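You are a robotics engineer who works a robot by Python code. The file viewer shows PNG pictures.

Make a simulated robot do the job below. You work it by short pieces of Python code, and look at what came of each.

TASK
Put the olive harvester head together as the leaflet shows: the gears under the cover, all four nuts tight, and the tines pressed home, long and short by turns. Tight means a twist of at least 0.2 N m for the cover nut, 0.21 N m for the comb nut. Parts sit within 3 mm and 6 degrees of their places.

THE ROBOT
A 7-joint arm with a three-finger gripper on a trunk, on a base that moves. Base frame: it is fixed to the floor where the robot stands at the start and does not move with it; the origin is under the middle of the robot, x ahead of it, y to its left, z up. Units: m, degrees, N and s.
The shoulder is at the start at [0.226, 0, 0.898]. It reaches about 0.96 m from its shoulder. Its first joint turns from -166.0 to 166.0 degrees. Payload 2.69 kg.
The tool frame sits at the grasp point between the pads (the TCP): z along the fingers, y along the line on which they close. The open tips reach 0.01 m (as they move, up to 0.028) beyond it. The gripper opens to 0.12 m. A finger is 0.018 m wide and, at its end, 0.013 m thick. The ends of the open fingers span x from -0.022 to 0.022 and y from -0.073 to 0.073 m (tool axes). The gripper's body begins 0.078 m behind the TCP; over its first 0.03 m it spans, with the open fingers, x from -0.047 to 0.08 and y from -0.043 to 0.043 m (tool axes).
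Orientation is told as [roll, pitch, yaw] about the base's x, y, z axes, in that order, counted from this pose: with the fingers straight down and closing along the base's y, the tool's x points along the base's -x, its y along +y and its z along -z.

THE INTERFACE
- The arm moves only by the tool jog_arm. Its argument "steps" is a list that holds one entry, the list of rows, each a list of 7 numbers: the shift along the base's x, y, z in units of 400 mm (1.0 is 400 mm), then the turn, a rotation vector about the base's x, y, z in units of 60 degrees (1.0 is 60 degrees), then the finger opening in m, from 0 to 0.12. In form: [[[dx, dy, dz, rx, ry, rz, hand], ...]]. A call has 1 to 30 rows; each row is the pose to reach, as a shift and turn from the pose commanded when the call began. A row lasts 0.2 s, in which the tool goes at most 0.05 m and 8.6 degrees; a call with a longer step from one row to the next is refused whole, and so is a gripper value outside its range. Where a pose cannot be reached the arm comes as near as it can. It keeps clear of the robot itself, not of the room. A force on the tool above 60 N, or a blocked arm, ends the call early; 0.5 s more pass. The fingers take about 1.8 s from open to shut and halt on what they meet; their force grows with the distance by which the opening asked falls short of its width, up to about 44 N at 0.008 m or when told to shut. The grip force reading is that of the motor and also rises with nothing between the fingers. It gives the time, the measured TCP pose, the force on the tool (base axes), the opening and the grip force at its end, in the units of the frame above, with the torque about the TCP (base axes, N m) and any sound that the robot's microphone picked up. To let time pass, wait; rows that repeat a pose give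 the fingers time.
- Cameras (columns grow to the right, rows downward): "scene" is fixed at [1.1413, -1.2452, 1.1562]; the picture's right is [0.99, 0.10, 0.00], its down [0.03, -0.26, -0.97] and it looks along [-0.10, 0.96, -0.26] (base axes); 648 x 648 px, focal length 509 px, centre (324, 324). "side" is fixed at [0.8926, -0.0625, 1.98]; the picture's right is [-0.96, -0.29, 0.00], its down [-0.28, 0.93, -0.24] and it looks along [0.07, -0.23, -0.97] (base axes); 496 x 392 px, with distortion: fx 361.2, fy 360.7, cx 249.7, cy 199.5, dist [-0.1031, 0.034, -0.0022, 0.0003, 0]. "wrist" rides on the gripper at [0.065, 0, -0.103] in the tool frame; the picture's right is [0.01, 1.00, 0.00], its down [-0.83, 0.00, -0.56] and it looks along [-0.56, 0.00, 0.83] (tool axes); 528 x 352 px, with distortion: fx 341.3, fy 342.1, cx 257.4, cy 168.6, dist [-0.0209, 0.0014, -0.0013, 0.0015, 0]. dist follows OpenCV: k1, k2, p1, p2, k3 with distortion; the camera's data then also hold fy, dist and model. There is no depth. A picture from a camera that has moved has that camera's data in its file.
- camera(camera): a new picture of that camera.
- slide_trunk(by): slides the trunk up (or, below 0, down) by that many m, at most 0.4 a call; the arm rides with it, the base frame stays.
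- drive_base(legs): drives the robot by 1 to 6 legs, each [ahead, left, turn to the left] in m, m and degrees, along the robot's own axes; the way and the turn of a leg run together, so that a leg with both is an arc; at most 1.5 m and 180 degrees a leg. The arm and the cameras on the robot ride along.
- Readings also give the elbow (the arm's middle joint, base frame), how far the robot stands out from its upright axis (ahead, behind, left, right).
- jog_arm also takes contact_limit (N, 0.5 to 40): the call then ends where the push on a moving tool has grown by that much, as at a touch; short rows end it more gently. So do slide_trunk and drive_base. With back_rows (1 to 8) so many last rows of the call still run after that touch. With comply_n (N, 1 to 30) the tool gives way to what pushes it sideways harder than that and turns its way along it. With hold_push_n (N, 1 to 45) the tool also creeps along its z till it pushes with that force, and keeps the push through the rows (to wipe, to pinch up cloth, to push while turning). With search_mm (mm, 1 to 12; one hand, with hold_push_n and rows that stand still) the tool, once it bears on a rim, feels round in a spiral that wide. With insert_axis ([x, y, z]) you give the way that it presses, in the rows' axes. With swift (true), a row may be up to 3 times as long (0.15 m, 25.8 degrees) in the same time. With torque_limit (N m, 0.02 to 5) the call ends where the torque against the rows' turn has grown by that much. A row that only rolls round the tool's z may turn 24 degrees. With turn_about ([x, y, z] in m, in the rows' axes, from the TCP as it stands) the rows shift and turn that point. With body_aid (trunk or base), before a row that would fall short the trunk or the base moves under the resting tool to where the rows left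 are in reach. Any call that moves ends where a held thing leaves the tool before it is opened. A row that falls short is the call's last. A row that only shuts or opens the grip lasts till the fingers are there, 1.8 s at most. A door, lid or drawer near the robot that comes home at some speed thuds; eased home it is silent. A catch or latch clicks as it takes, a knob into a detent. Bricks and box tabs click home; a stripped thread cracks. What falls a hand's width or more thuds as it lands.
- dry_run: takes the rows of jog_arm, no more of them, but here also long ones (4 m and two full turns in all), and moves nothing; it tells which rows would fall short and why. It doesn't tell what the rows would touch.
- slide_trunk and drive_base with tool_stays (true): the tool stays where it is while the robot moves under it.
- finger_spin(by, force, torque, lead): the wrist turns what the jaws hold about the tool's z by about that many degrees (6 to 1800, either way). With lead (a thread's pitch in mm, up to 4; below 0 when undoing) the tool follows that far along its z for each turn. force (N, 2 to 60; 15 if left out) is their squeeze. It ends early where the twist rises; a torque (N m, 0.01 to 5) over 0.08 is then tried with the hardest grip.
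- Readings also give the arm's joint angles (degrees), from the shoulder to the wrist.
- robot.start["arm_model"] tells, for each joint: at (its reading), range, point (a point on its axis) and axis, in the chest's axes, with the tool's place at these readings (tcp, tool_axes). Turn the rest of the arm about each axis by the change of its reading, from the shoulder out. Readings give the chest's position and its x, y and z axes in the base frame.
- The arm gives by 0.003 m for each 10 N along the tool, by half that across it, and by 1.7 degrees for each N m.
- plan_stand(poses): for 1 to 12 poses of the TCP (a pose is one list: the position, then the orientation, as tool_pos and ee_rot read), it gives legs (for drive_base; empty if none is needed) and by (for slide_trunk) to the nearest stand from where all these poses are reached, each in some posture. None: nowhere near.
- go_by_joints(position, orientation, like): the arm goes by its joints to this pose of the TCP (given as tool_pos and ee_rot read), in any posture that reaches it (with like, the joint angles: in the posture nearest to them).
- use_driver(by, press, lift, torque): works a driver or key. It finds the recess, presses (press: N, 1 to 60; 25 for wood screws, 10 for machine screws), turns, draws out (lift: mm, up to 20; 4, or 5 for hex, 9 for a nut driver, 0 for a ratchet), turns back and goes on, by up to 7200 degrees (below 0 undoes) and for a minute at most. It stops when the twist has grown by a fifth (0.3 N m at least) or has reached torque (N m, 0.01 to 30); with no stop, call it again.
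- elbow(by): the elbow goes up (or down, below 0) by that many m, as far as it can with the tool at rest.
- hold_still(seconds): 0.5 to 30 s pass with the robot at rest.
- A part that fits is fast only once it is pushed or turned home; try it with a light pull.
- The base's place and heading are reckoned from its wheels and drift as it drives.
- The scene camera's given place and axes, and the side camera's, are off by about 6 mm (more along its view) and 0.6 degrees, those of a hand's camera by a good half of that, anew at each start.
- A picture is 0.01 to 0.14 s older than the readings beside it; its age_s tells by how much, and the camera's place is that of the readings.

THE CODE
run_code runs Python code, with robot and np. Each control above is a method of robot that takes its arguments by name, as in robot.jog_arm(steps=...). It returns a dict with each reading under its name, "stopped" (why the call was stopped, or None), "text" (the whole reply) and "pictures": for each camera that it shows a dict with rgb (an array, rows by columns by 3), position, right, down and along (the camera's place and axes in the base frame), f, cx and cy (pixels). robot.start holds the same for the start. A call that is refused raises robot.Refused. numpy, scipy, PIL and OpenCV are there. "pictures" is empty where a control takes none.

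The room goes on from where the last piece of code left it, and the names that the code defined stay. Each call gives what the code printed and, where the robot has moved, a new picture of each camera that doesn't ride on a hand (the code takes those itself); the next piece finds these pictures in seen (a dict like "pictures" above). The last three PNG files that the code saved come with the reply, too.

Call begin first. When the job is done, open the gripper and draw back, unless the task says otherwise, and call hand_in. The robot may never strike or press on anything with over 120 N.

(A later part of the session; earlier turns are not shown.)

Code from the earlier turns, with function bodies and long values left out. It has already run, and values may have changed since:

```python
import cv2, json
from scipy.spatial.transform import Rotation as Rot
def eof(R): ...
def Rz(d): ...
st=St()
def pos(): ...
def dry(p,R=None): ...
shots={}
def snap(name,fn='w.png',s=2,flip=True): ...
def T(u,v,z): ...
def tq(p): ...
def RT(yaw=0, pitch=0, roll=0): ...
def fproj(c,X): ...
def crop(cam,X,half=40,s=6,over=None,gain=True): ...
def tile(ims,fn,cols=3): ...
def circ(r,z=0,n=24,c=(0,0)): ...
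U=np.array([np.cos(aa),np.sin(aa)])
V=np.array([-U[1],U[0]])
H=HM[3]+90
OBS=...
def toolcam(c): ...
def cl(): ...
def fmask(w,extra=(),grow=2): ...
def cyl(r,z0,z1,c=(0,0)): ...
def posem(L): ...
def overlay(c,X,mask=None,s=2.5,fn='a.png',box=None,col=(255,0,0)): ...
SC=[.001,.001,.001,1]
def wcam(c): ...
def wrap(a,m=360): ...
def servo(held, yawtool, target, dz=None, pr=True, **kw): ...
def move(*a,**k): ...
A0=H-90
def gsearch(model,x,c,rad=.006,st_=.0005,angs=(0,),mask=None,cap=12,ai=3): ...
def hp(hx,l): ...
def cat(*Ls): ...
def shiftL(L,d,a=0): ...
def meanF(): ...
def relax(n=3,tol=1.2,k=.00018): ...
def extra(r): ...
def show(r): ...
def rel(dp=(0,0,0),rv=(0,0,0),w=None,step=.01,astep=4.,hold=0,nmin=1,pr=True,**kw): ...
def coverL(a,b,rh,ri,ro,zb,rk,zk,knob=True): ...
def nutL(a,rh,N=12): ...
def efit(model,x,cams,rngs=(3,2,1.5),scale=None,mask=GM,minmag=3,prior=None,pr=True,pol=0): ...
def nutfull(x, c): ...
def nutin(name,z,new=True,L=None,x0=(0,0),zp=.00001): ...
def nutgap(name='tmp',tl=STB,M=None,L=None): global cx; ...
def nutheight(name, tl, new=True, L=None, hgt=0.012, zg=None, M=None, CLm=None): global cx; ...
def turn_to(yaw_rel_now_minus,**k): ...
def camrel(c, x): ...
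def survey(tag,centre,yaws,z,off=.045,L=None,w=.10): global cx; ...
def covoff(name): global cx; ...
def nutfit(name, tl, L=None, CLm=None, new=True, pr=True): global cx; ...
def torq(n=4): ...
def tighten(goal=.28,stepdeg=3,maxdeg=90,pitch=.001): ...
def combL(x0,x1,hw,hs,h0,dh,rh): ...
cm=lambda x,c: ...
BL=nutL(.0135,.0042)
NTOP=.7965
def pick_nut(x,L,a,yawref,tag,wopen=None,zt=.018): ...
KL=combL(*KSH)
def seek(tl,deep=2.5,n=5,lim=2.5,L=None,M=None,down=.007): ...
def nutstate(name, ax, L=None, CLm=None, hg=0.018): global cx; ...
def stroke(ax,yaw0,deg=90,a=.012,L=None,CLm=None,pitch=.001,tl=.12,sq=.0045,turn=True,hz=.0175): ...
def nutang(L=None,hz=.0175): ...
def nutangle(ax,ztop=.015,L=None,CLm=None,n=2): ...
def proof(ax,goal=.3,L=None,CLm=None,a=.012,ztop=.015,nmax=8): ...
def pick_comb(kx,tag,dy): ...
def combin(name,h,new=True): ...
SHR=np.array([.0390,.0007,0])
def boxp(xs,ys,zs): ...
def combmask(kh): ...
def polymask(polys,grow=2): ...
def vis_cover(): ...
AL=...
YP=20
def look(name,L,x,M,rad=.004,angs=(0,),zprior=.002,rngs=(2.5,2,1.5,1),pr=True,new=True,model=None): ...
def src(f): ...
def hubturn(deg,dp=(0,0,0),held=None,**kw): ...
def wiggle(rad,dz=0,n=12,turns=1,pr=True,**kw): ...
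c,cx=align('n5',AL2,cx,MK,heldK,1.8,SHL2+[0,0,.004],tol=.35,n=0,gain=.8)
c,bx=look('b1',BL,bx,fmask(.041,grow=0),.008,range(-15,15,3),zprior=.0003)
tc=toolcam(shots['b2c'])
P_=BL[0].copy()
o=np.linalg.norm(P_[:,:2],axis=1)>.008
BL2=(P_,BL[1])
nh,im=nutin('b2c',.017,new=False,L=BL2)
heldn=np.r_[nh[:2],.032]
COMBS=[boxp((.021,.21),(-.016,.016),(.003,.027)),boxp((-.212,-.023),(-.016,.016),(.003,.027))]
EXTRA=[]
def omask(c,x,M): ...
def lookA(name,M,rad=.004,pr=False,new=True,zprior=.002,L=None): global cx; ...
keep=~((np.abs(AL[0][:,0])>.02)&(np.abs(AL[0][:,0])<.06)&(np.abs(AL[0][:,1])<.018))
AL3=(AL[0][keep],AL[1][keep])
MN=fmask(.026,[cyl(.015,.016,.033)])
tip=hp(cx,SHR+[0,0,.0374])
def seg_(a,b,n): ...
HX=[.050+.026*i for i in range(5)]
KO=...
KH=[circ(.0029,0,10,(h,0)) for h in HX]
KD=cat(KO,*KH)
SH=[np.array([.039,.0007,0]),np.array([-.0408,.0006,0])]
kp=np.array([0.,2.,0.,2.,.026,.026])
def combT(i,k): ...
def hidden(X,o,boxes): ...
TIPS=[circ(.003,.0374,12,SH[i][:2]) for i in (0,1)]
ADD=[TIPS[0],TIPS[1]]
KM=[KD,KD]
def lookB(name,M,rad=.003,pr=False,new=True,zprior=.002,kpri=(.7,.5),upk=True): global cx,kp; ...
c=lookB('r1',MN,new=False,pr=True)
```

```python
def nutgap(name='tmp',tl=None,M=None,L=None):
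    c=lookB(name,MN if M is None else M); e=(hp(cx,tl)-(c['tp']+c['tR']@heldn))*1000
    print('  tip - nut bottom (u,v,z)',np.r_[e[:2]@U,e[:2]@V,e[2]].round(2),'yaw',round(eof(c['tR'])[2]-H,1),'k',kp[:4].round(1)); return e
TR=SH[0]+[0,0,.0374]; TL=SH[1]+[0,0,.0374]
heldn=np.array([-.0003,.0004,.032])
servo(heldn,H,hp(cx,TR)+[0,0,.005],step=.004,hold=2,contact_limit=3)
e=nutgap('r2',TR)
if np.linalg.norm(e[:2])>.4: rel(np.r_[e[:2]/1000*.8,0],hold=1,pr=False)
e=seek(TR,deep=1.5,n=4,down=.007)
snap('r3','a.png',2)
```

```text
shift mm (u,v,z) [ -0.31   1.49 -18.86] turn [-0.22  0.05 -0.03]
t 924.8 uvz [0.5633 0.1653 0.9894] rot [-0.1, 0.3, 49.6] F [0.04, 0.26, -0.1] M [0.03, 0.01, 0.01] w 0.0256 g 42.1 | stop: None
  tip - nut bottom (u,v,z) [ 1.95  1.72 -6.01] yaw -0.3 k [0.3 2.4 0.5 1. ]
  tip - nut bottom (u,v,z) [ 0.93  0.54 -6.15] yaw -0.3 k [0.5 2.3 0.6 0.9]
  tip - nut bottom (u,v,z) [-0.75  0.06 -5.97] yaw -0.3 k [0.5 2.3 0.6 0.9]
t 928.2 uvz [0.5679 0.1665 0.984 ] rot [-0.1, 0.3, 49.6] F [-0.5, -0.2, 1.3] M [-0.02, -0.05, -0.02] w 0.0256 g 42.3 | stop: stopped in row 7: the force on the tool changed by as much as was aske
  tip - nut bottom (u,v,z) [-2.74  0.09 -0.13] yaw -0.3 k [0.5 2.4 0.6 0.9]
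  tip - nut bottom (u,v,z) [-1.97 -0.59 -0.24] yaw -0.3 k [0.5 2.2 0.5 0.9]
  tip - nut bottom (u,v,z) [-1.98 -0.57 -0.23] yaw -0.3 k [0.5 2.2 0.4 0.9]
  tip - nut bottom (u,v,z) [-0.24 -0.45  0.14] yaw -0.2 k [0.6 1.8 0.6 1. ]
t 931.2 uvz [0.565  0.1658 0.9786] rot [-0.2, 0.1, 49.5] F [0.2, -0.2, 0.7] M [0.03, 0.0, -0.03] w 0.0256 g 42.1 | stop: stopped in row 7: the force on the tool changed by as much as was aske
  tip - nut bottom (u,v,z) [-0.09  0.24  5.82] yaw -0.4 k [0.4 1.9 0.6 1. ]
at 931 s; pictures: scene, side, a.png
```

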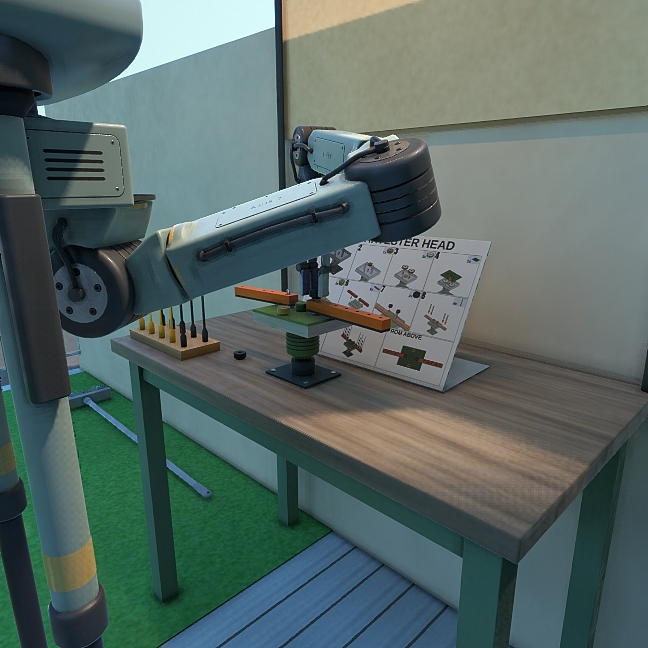

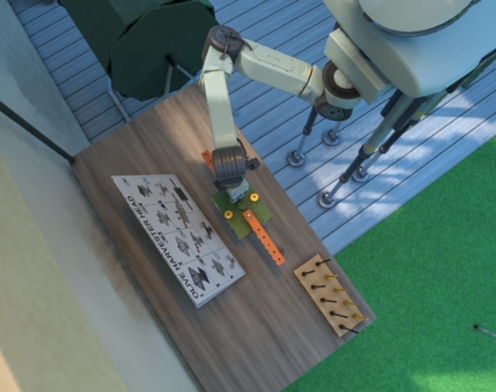

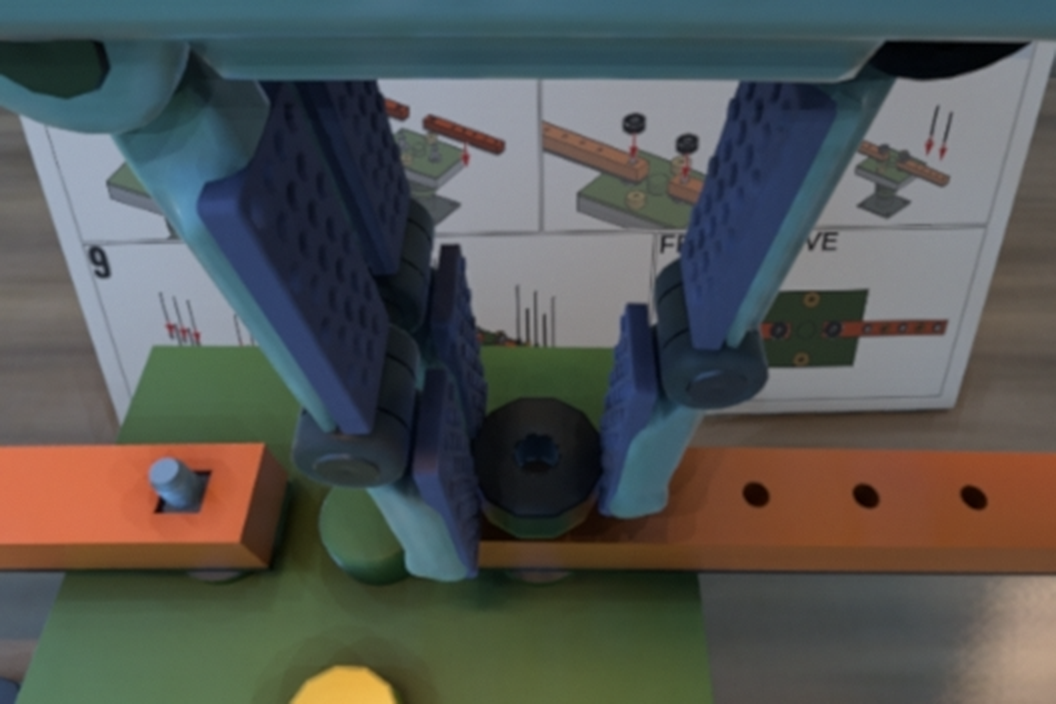

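```python
r=rel([0,0,-.0012],step=.001)
for k in range(2):
    r=rel([0,0,-.0004],[0,0,-90],astep=7,torque_limit=.12)
    e=nutgap('r4',TR); relax()
    if r['stopped']: break
snap('r4','a.png',2)
```

```text
t 931.8 uvz [0.565  0.1658 0.9786] rot [-0.2, 0.1, 49.5] F [2.3, -0.3, 2.5] M [0.04, -0.02, 0.01] w 0.0256 g 42.0 | stop: None
t 934.8 uvz [0.5649 0.1652 0.9785] rot [-0.1, 0.1, -40.1] F [3.3, -2.0, 4.9] M [-0.27, 0.02, 0.03] w 0.0256 g 42.3 | stop: None
  tip - nut bottom (u,v,z) [0.48 0.22 5.32] yaw -90.0 k [0.1 1.6 0.6 1. ]
  F [-1.58 -0.33  2.51]
t 940.9 uvz [0.5634 0.168  0.9762] rot [-0.3, 0.4, -130.2] F [0.5, 3.7, 4.8] M [-0.03, -0.01, 0.01] w 0.0256 g 41.8 | stop: None
  tip - nut bottom (u,v,z) [-0.01 -0.51  5.62] yaw -180.1 k [0.4 1.  0.2 1.1]
  F [ 0.6  -2.36  5.44]
at 944 s; pictures: scene, side, a.png
```

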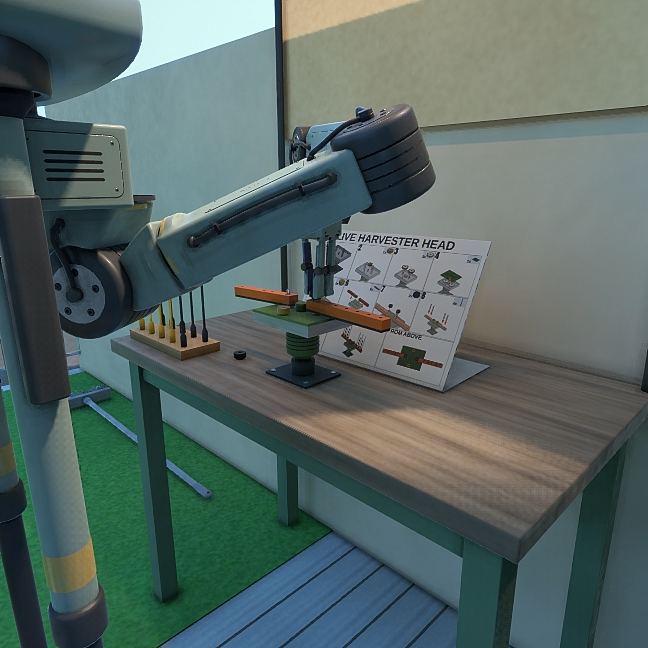

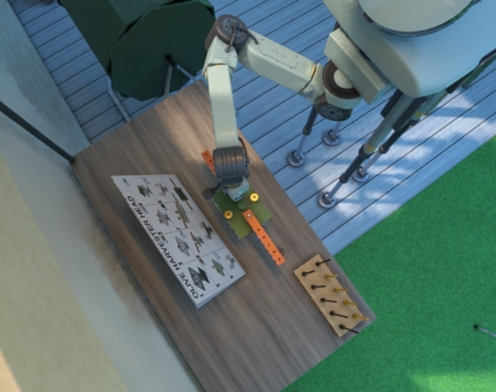

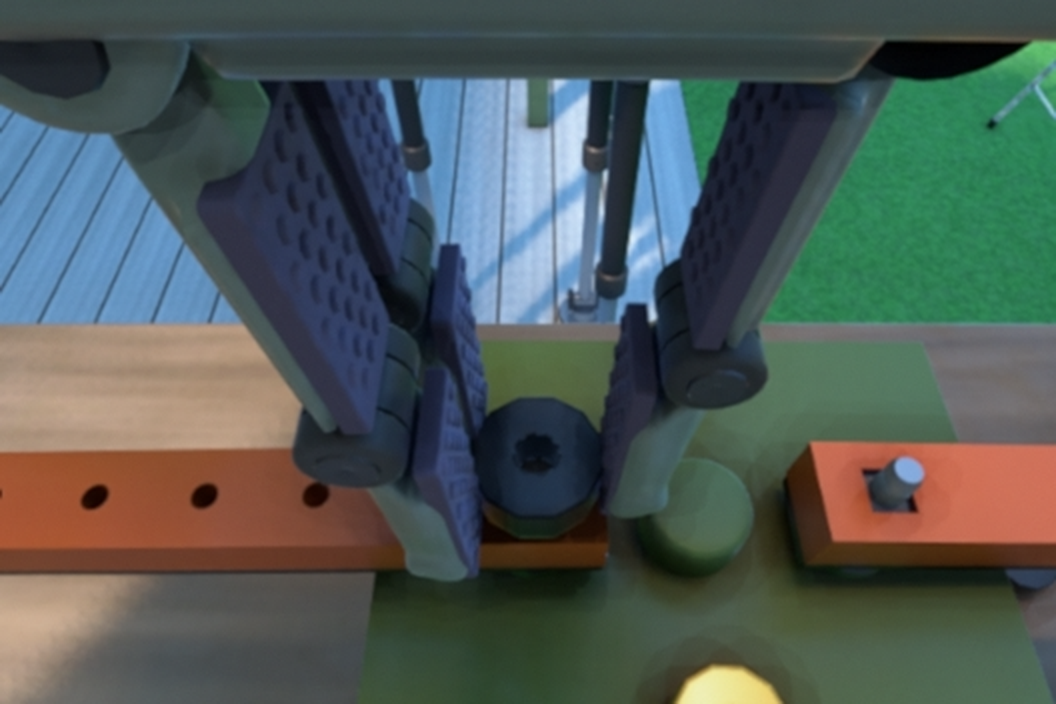

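```python
r=rel([0,0,.004],step=.001,contact_limit=9); e=nutgap('r4',TR); print(meanF())
def nutstate(name,ax,L=None,CLm=None,hg=.018):
    L=BL2
    c=lookB(name,fmask(st.r['width'],[cyl(.016,.014,.035)]),upk=True)
    tc=toolcam(c); m=lambda x,c:(x[:3]+L[0]@Rz(x[3]).T,L[1]@Rz(x[3]).T)
    x=gsearch(m,[0,0,hg,0],tc,.004,angs=range(-15,15,3),cap=6); x=efit(m,x,[tc],(2,1.5,1),SC,None,minmag=1.5,prior=[.01,.01,.00001,10],pr=False)
    st.nx=x; st.nim=crop(tc,x[:3],45,5,over=m(x,0)[0])
    P_=c['tp']+c['tR']@x[:3]; o=c['position']; w=P_-o; a=hp(cx,[ax[0],ax[1],0])
    t=((a-o)[:2]@w[:2])/(w[:2]@w[:2]); X=o+t*w
    return c['tR'].T@(X-c['tp']),wrap(x[3],30),X[2]-cx[2],np.linalg.norm((X-a)[:2])
```

```text
t 945.0 uvz [0.5633 0.1681 0.9762] rot [-0.1, 0.4, -130.4] F [-0.3, 0.5, -4.8] M [0.04, -0.05, -0.01] w 0.0256 g 41.8 | stop: None
  tip - nut bottom (u,v,z) [ 0.01 -0.67  5.57] yaw -180.3 k [ 0.6  0.9 -0.   1.1]
[-0.69  0.16 -5.58]
at 946 s; pictures: scene, side
```

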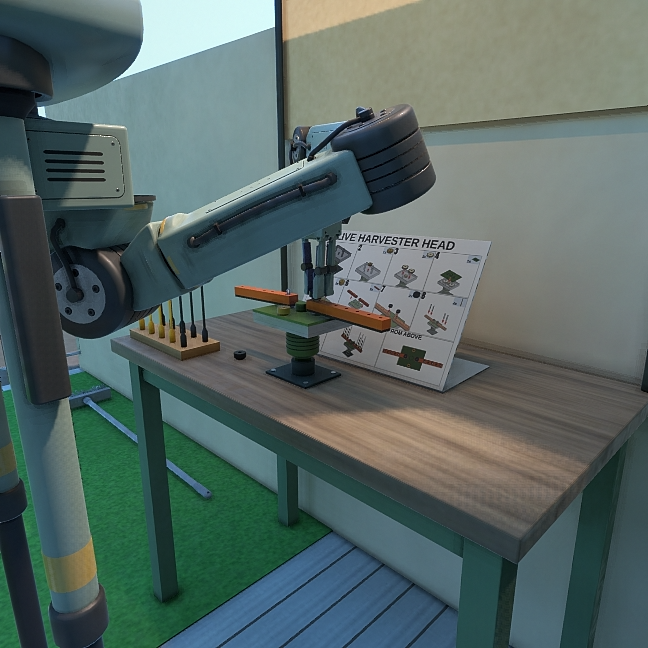

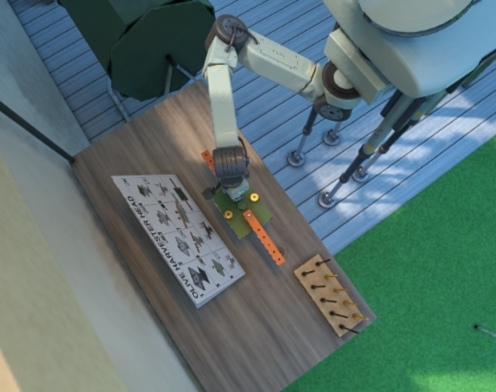

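```python
rel([0,0,-.002],pr=False)
ims=[]; tot=180
for k in range(4):
    r,did=stroke(SH[0],0,120,a=.013,pitch=.00125,hz=.017); tot+=did; ims.append(st.nim)
    if r['stopped']: break
print(tot,kp); tile(ims,'a.png',4)
```

```text
top 46.1 miss 0.1 | off [ 0.2  0.7 -0.7] tn -1 | turned 120 F [-1.6, -0.2, 0.9] M [0.0, -0.01, 0.01] g 15.5 None
top 46.1 miss 0.2 | off [ 0.7 -0.5 -0.6] tn -1 | turned 120 F [-1.8, -3.8, 0.7] M [0.02, -0.06, 0.04] g 18.5 None
top 45.2 miss 0.4 | off [ 0.5  0.  -0.9] tn -2 | turned 120 F [0.6, -0.4, -0.9] M [0.02, -0.05, -0.01] g 16.6 None
top 44.9 miss 0.1 | off [-0.2 -0.  -0.9] tn -4 | turned 120 F [0.0, 4.1, -0.6] M [0.15, 0.0, 0.06] g 17.0 None
660.0 [0.5879 1.8208 0.681  1.0071 0.026  0.026 ]
at 976 s; pictures: scene, side, a.png
```

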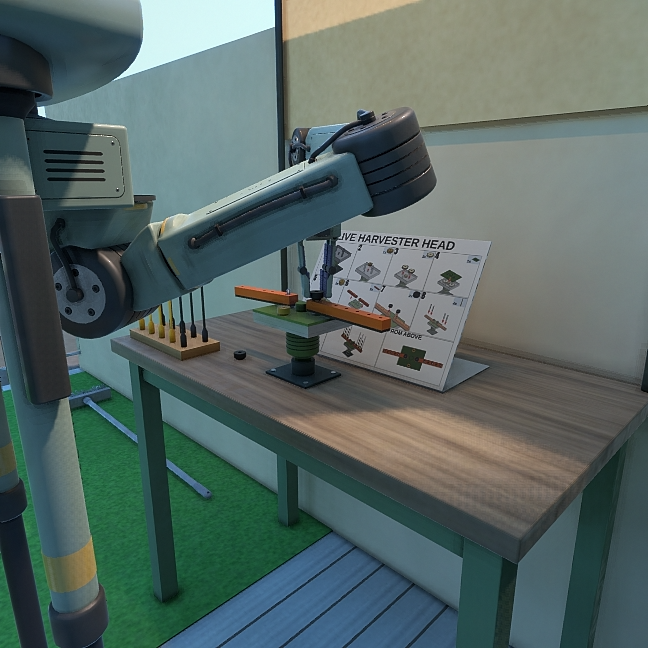

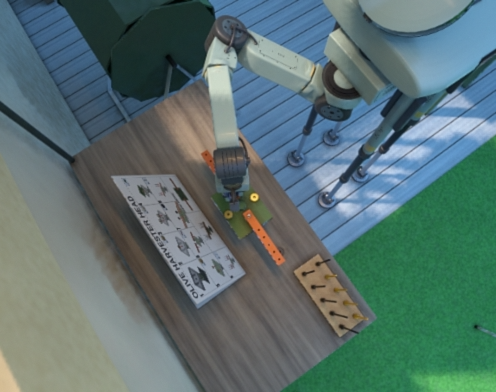

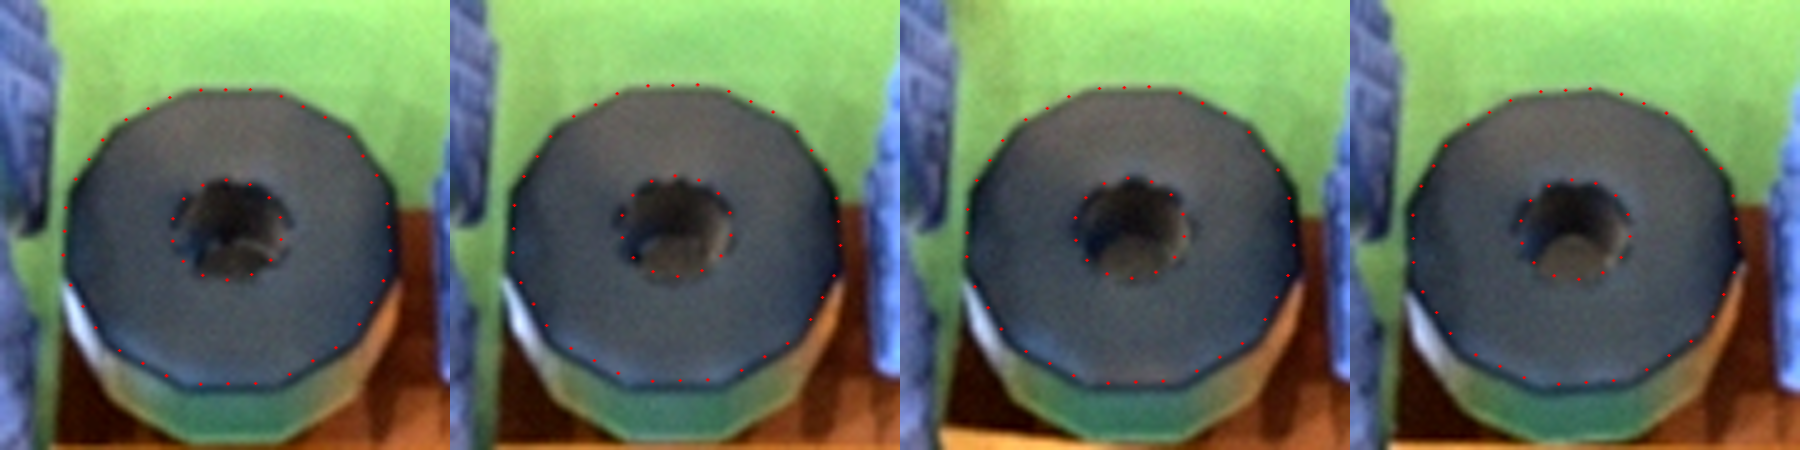

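```python
P_=BL[0].copy(); P_[o]*=26.6/27; P_[~o]*=1.1; BL2=(P_,BL[1])
ims=[]
for k in range(10):
    r,did=stroke(SH[0],0,120,a=.013,pitch=.00125,hz=.017); tot+=did; ims.append(st.nim); print('   k',kp[:4].round(1))
    if r['stopped'] or abs(kp[0])>3: break
print(tot,kp); tile(ims[-4:],'a.png',4)
```

```text
top 43.2 miss 0.3 | off [-0.7  0.3  0.5] tn 4 | turned 120 F [-2.1, -0.9, 0.0] M [0.02, 0.0, 0.03] g 16.5 None
   k [0.4 1.6 0.8 0.8]
top 43.0 miss 0.0 | off [0.5 0.4 1. ] tn -0 | turned 120 F [-2.0, -2.8, 0.2] M [0.01, 0.03, 0.04] g 16.0 None
   k [0.5 1.7 0.8 0.8]
top 42.6 miss 0.3 | off [-0.6  0.1  0.7] tn 4 | turned 120 F [-3.4, 2.4, -0.1] M [0.13, -0.02, 0.0] g 15.1 None
   k [0.4 1.6 0.7 0.7]
top 42.7 miss 0.1 | off [ 0.6 -0.   0. ] tn -1 | turned 120 F [-0.4, 0.5, -0.3] M [-0.04, -0.03, 0.06] g 15.0 None
   k [0.4 1.5 0.8 0.7]
top 42.3 miss 0.1 | off [ 0.1 -0.1 -0.3] tn 3 | turned 120 F [-3.6, 3.7, -0.3] M [0.08, 0.01, 0.04] g 15.7 None
   k [0.3 1.4 0.5 0.9]
top 42.4 miss 0.1 | off [-0.3 -0.5 -1.2] tn 3 | turned 120 F [-2.6, 2.7, 2.3] M [0.0, 0.05, 0.04] g 16.1 None
   k [0.  1.1 0.5 1.1]
top 41.3 miss 0.2 | off [-0.2  0.3  0.3] tn -0 | turned 68 F [-0.7, 0.2, -0.1] M [-0.07, 0.03, -0.08] g 15.0 stopped in row 9: the torque grew by the amount asked; the c
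   k [-0.3  0.3  0.3  1.1]
1446.9999999999998 [-0.3054  0.3156  0.3239  1.0936  0.026   0.026 ]
at 1033 s; pictures: scene, side, a.png
```

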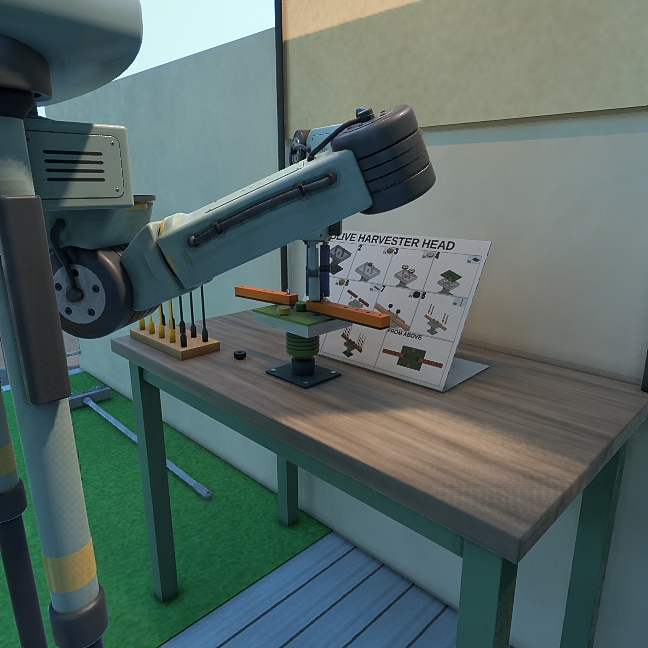

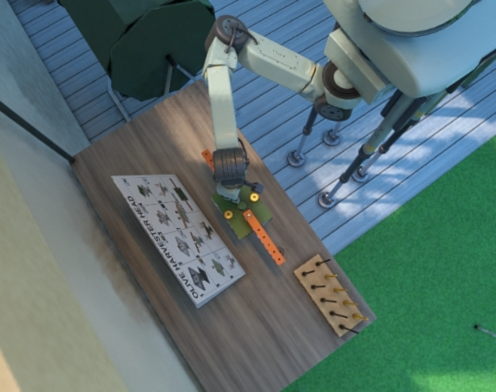

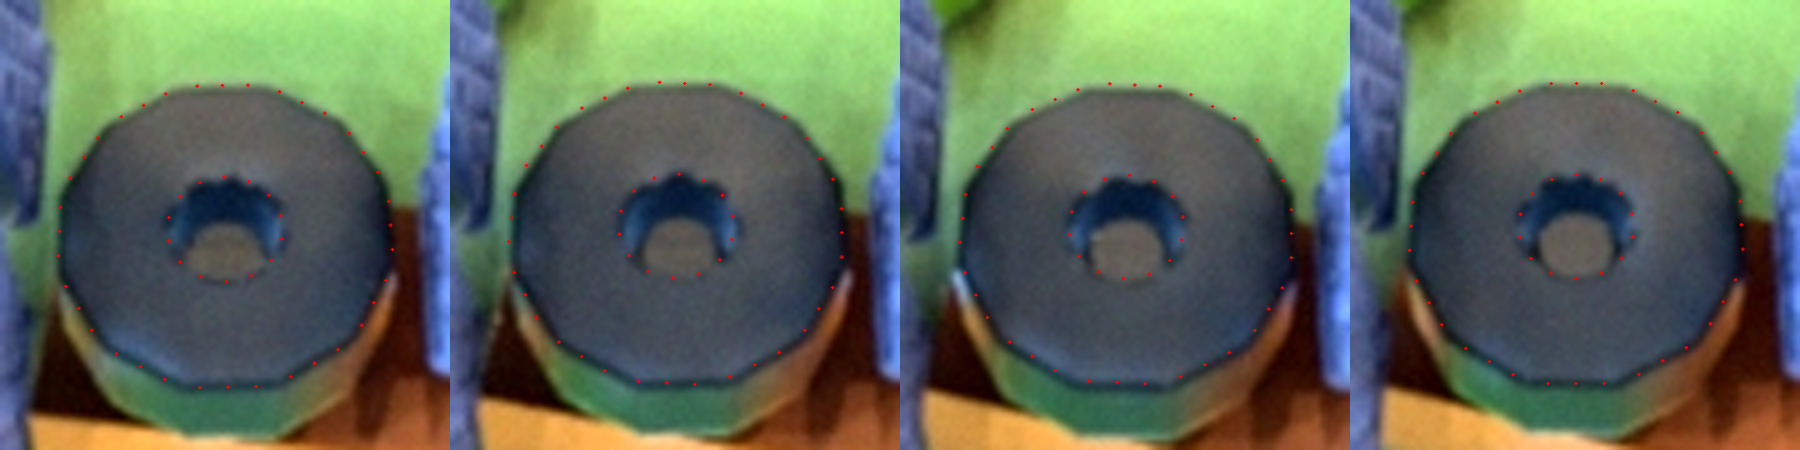

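```python
print(stroke(SH[0],0,120,a=.013,hz=.017,turn=False),kp)
rel(w=.016,hold=1); MN=fmask(.026,[cyl(.015,.014,.033)])
for i in range(14):
    r=rel([0,0,-.00002],[0,0,-6],astep=6,pr=False); mz=r['moment'][2]
    lookB('t',MN,kpri=(2,.5))
    print(i,'yaw',round(r['ee_rot'][2]-H,1),'Mz',mz,'F',r['contact_force'],'k',kp[:4].round(1),r.get('sound',''))
    if mz>.30 or abs(kp[0])>3.5: break
snap('t','a.png',2)
```

```text
(array([-0.0005,  0.0004,  0.0157]), np.float64(-1.0204441891779954), np.float64(0.041563931951646205)) [-0.2807 -0.0037  0.5222  0.8481  0.026   0.026 ]
t 1037.9 uvz [0.5656 0.1672 0.9718] rot [-0.3, 0.0, 55.1] F [0.54, -0.18, 0.07] M [0.01, 0.0, 0.03] w 0.025 g 43.1 | stop: None
0 yaw -0.7 Mz 0.14 F [2.1, 0.0, 2.0] k [-0.3  0.   0.6  0.8] 
1 yaw -6.5 Mz 0.12 F [0.6, -1.0, 2.9] k [-0.1 -0.   0.5  0.8] 
2 yaw -12.5 Mz 0.15 F [1.3, 0.5, 2.9] k [-0.2 -0.1  0.5  0.8] 
3 yaw -18.8 Mz 0.22 F [1.1, -3.2, 1.2] k [-0.4 -0.1  0.1  0.8] 
4 yaw -24.6 Mz 0.22 F [0.9, -3.4, 1.9] k [-0.5  0.  -0.1  0.8] 
5 yaw -30.4 Mz 0.22 F [-1.9, -1.4, 0.1] k [-0.6 -0.  -0.5  0.8] 
6 yaw -36.3 Mz 0.27 F [-3.1, -2.3, 2.6] k [-0.7 -0.  -0.7  0.8] 
7 yaw -42.4 Mz 0.28 F [-3.6, -1.4, 0.0] k [-0.8 -0.  -0.7  0.8] 
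8 yaw -48.3 Mz 0.28 F [-2.4, -3.6, -0.3] k [-0.5 -0.  -0.7  0.8] 
9 yaw -54.2 Mz 0.33 F [-2.6, -4.6, 0.6] k [-0.7 -0.  -0.7  0.8]
at 1043 s; pictures: scene, side, a.png
```

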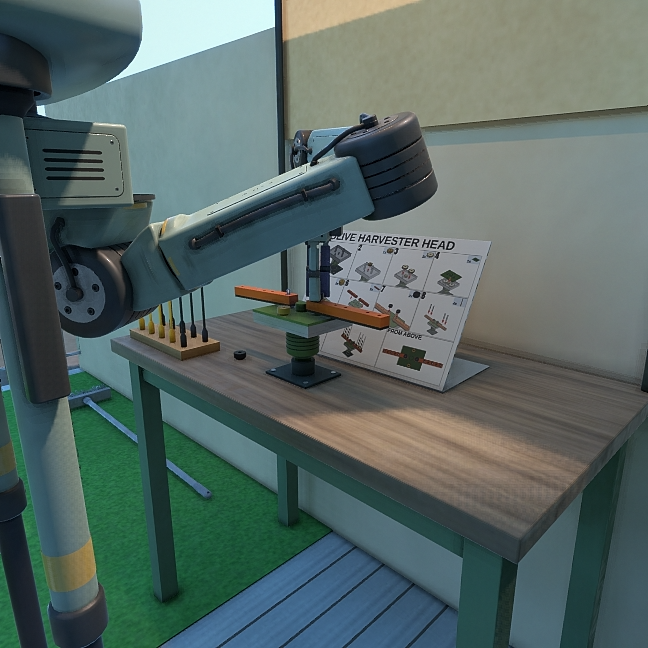

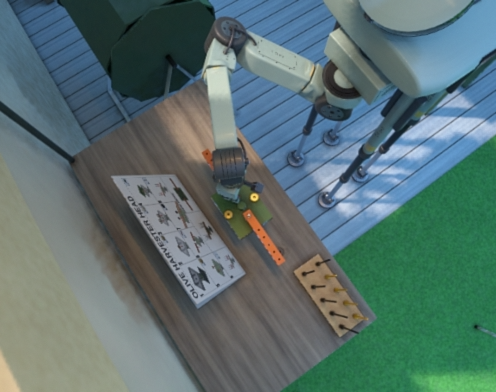

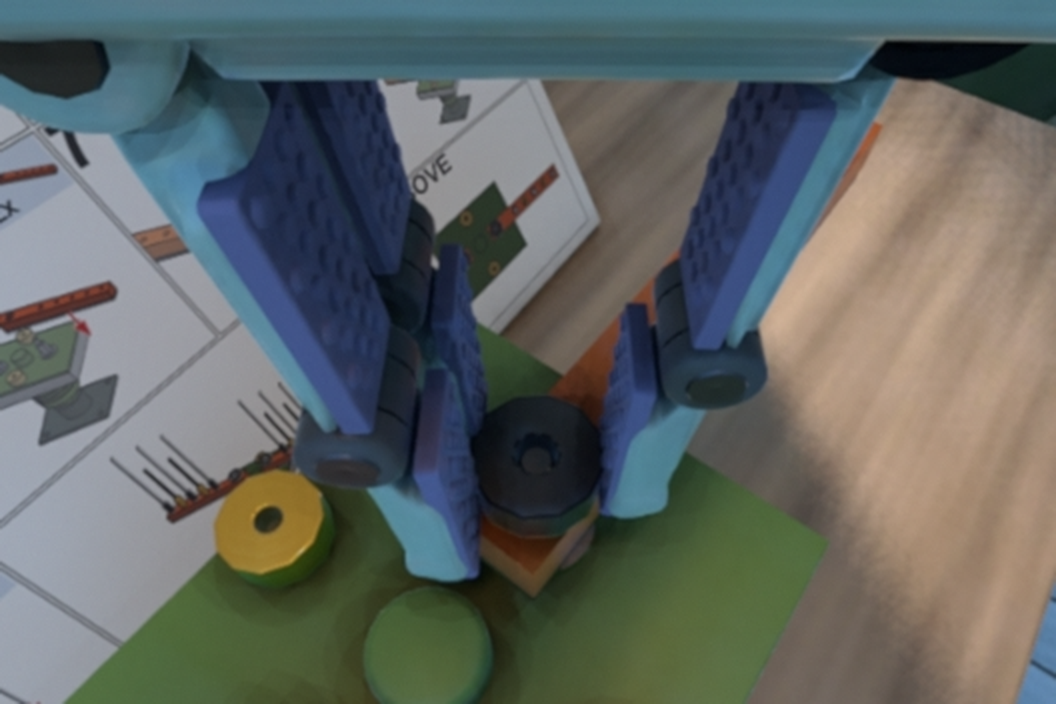

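```python
r=rel([0,0,-.00002],[0,0,-6],astep=6); print(r['text'][-300:])
rel(w=.034,hold=1); print(nutstate('z',SH[0],hg=.016),kp)
rel([0,0,.035],step=.01)
move(T(.53,.15,1.02),RT(0),w=.041,step=.012,astep=7,hold=2); cl()
NR=(BL2[0]+[SH[0][0],SH[0][1],.041],BL2[1]); ADD[0]=circ(.0135,.041,24,SH[0][:2]); EXTRA.append(boxp((.027,.051),(-.011,.012),(.0265,.040)))
c=lookB('t',fmask(.041),kpri=(2,1),pr=True); print(kp); overlay(c,st.X,None,2,'a.png')
```

```text
t 1043.8 uvz [0.565  0.1646 0.9715] rot [-0.1, 0.2, -10.5] F [-3.1, -1.1, 0.5] M [0.01, -0.01, 0.3] w 0.025 g 43.1 | stop: None
t the tool's z of: [230.0, -120.0]
trunk travel left (down, up): [-0.609, 0.004]
robot x, y, heading: [0.6574, -0.8388, 49.9]
stands out: [0.682, 0.306, 0.306, 0.323]
chest position: [0.7342, -0.7413, 1.0332]
chest axes: [[0.6459, 0.7634, 0.0002], [-0.7634, 0.6459, -0.0001], [-0.0002, -0.0001, 1.0]]
t 1044.5 uvz [0.566  0.1675 0.9721] rot [-0.1, 0.2, -11.1] F [-0.69, 0.18, -0.06] M [0.01, -0.02, 0.01] w 0.0341 g 0.0 | stop: None
(array([0.0015, 0.0005, 0.0159]), np.float64(-5.146361598999711), np.float64(0.04185899035248375), np.float64(6.688253433384703e-05)) [-0.9409 -0.044  -0.7231  0.782   0.026   0.026 ]
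t 1045.7 uvz [0.5654 0.1667 1.0069] rot [-0.1, 0.1, -11.1] F [-0.2, 0.0, 1.1] M [0.03, 0.0, 0.0] w 0.0341 g 0.1 | stop: None
t 1048.1 uvz [0.531  0.1507 1.0208] rot [-0.1, -0.2, 50.1] F [0.14, -0.01, -0.02] M [0.01, 0.01, -0.02] w 0.0411 g 0.1 | stop: None
  q [47.6, 105.9, -65.1, 113.0, -65.1, 105.4, -108.0] elb [0.8476 0.0146 1.1471] tcp [0.531  0.1507 1.0208] {}
fit [  0.9914  -0.2958   0.914  -40.0924  -0.7963  -0.1357   0.2414   1.2879] n 255 med 0.22
[-0.7963 -0.1357  0.2414  1.2879  0.026   0.026 ]
at 1048 s; pictures: scene, side, a.png
```

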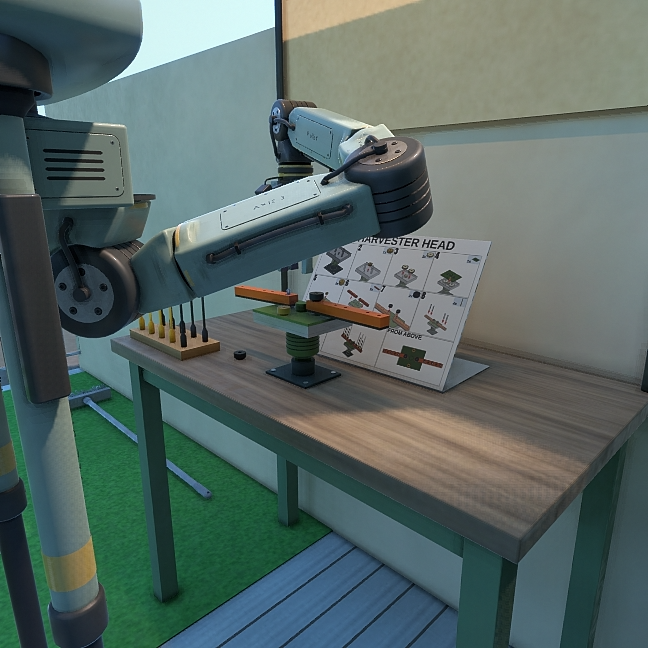

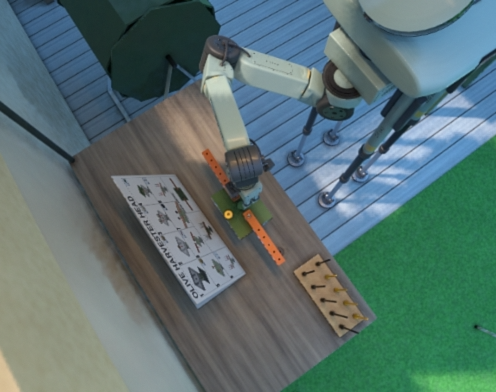

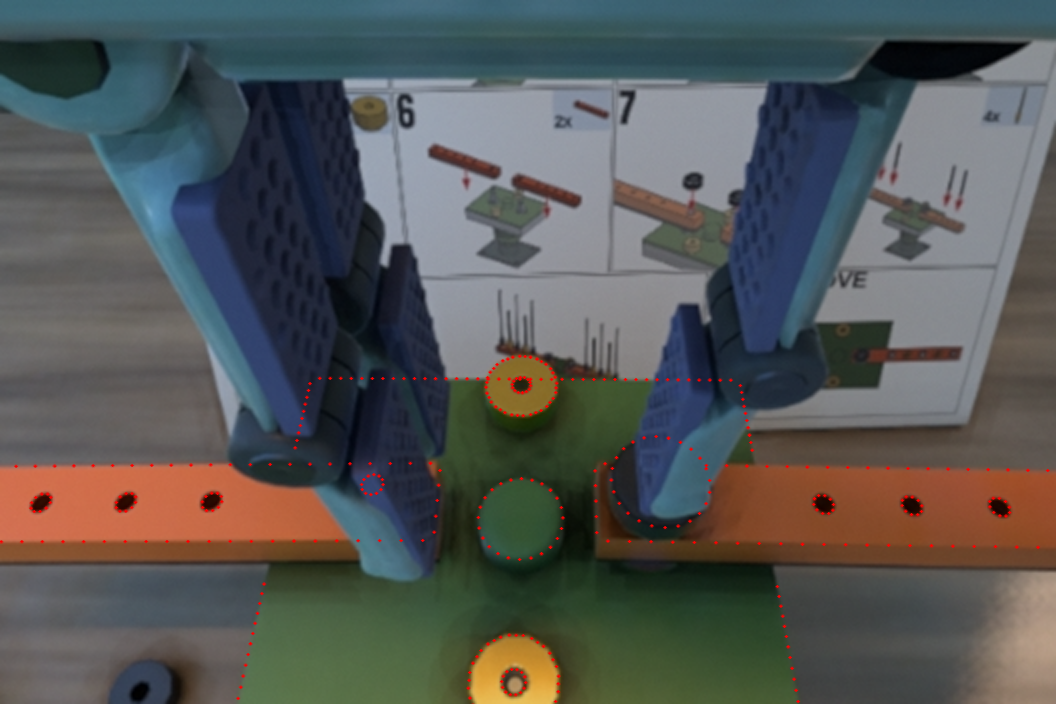

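```python
print(OBS)
Rn=RT(0,27); n2=T(.3525,.135,NTOP)
pA=n2-Rn[:,2]*.16; print(tq(pA)); print(dry(pA,Rn)); print(dry(n2-Rn[:,2]*.02,Rn))
move(T(.40,.06,1.01),RT(0,12),step=.015,astep=3); cl()
move(pA,Rn,step=.012,astep=3,hold=2,contact_limit=4); cl()
snap('b5','a.png',2)
```

```text
{'tines': ([0.02, 0.02, 0.78], [0.27, 0.14, 1.0]), 'housing': ([0.445, 0.105, 0.78], [0.605, 0.225, 0.95]), 'table': ([0, 0, 0.74], [1.06, 0.58, 0.78]), 'panel': ([0, 0.535, 1.25], [1.06, 0.6, 2.0]), 'postL': ([0.0, 0.535, 0.78], [0.04, 0.57, 2]), 'postR': ([1.015, 0.535, 0.78], [1.055, 0.57, 2]), 'combR': (array([0.545, 0.153, 0.915]), array([0.735, 0.18 , 0.942])), 'combL': (array([0.315, 0.15 , 0.915]), array([0.502, 0.18 , 0.942]))}
[0.3525 0.0624 0.9391]
every row is in reach
every row is in reach
t 1050.6 uvz [0.3993 0.0588 1.0074] rot [0.1, -11.9, 49.5] F [0.4, 0.2, 0.9] M [0.0, -0.02, 0.01] w 0.0411 g 0.1 | stop: None
  q [30.6, 113.3, -64.9, 126.0, -68.3, 97.2, -78.9] elb [0.7551 0.0539 1.1876] tcp [0.3993 0.0588 1.0074] {}
t 1054.5 uvz [0.3536 0.0632 0.9404] rot [0.0, -26.9, 50.0] F [-0.15, 0.37, -0.28] M [0.03, 0.0, 0.03] w 0.0411 g 0.0 | stop: None
  q [18.5, 112.2, -77.3, 133.5, -89.5, 95.7, -63.9] elb [0.6896 0.0836 1.1731] tcp [0.3536 0.0632 0.9404] {'tines': (0.029, 'grip')}
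at 1055 s; pictures: scene, side, a.png
```

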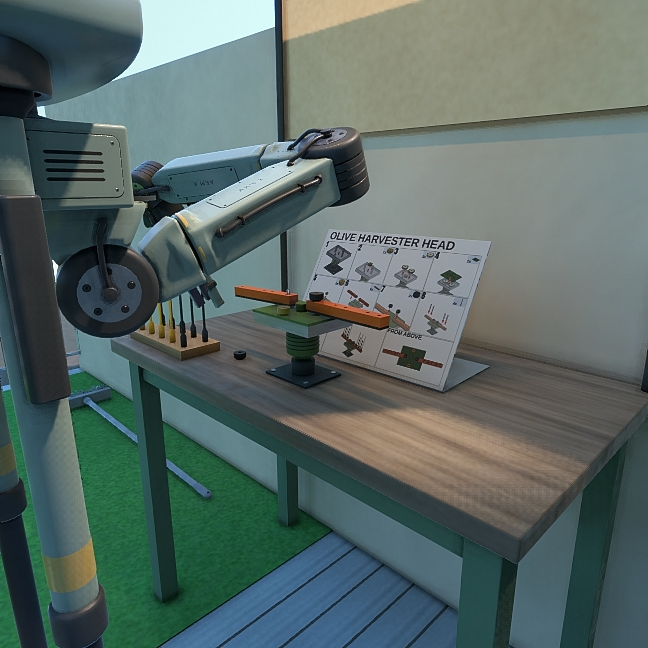

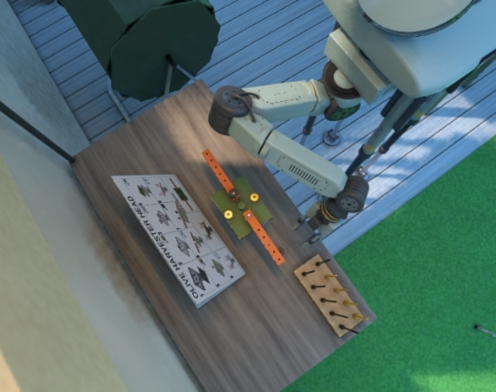

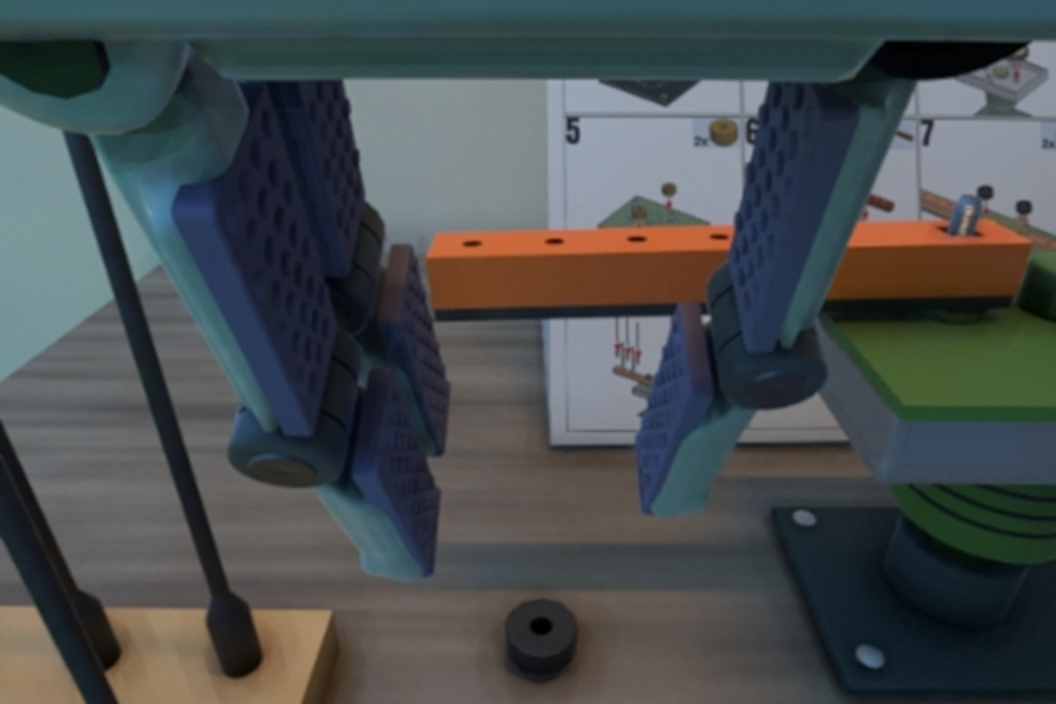

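```python
bx=np.r_[n2,A0]
c,bx=look('b5',BL2,bx,fmask(.041,grow=0),.008,range(-15,15,3),zprior=.0003,new=False); print(tq(bx),bx[3]-A0)
V3=np.r_[V,0]; U3=np.r_[U,0]
def gp(bx): return np.r_[(bx[:2]-V*.0057),0.8189]
move(gp(bx)-Rn[:,2]*.07,Rn,step=.01,hold=2,contact_limit=4); cl()
c,bx=look('b6',BL2,np.r_[bx[:2],NTOP,bx[3]],fmask(.041,grow=0),.006,range(-15,15,3),zprior=.0003); print(tq(bx),bx[3]-A0)
move(gp(bx)-Rn[:,2]*.02,Rn,step=.006,hold=2,contact_limit=3); cl()
c,bx=look('b7',BL2,np.r_[bx[:2],NTOP,bx[3]],fmask(.041,grow=0),.004,range(-15,15,3),zprior=.0003); print(tq(bx),bx[3]-A0)
overlay(c,posem(BL2)(bx,c)[0],None,2,'a.png')
```

```text
fit [  0.8405  -0.2085   0.7965 -56.5342] n 48 med 0.3
[0.3535 0.1363 0.7965] -16.4047316960185
t 1057.8 uvz [0.3529 0.0995 0.8832] rot [0.0, -26.9, 50.0] F [-0.27, -0.1, 0.04] M [-0.03, 0.05, -0.01] w 0.0411 g 0.0 | stop: None
  q [19.1, 107.9, -86.8, 132.0, -99.3, 91.2, -66.2] elb [0.6948 0.0951 1.1427] tcp [0.3529 0.0995 0.8832] {'tines': (0.027, 'grip'), 'housing': (0.043, 'grip'), 'combL': (0.046, 'grip')}
fit [  0.8397  -0.2093   0.7965 -56.707 ] n 44 med 0.27
[0.3533 0.1352 0.7965] -16.577496777748827
t 1060.4 uvz [0.3517 0.1184 0.8348] rot [0.0, -26.9, 50.0] F [0.19, -0.18, -0.07] M [0.01, 0.02, -0.02] w 0.0411 g 0.0 | stop: None
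  q [18.3, 104.8, -94.4, 130.5, -106.5, 87.6, -66.1] elb [0.692  0.1007 1.1193] tcp [0.3517 0.1184 0.8348] {'tines': (0.026, 'grip'), 'housing': (0.04, 'grip'), 'combL': (0.028, 'grip')}
fit [  0.8387  -0.2098   0.7965 -56.4334] n 36 med 0.16
[0.3528 0.1342 0.7965] -16.30394508706336
at 1060 s; pictures: scene, side, a.png
```

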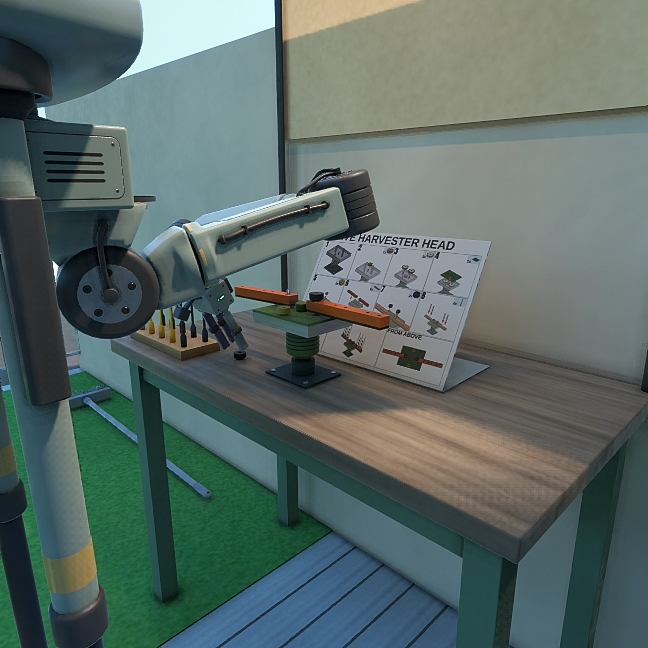

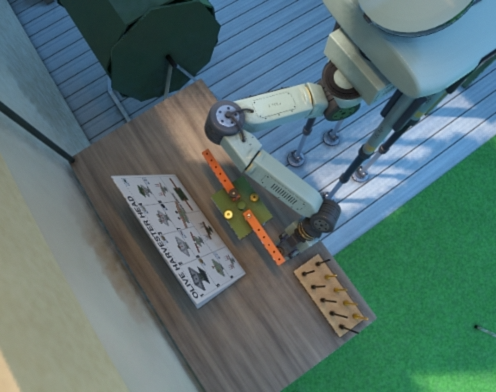

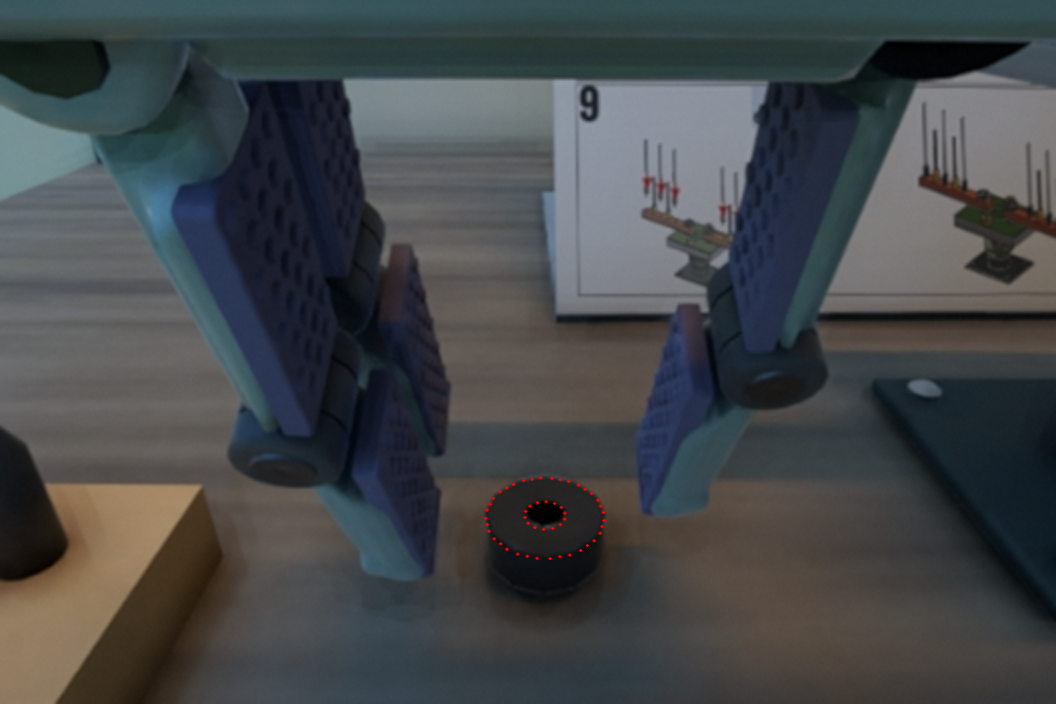

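```python
move(gp(bx),Rn,step=.003,hold=2,contact_limit=3); cl()
c,bx=look('b8',BL2,np.r_[bx[:2],NTOP,bx[3]],fmask(.041,grow=0),.004,range(-15,15,3),zprior=.0003); print(tq(bx),bx[3]-A0, tq(gp(bx)))
rel(w=.031,pr=False); rel(w=.0225,hold=2)
snap('b9','a.png',2)
```

```text
t 1062.4 uvz [0.3536 0.1295 0.8201] rot [-0.1, -27.2, 49.7] F [0.25, -0.2, -0.66] M [0.02, -0.03, -0.01] w 0.0411 g 0.1 | stop: None
  q [18.5, 103.7, -97.0, 129.4, -109.1, 86.2, -66.6] elb [0.6957 0.1014 1.1112] tcp [0.3536 0.1295 0.8201] {'tines': (0.028, 'grip'), 'housing': (0.038, 'grip'), 'table': (0.054, 'grip'), 'combL': (0.017, 'grip')}
fit [  0.8393  -0.2091   0.7965 -54.559 ] n 43 med 0.33
[0.3529 0.1351 0.7965] -14.429503386193872 [0.3529 0.1294 0.8189]
t 1064.2 uvz [0.3536 0.1296 0.82  ] rot [-0.1, -27.2, 49.7] F [-0.29, -0.1, -0.01] M [0.0, 0.04, 0.01] w 0.0268 g 17.9 | stop: None
at 1064 s; pictures: scene, side, a.png
```

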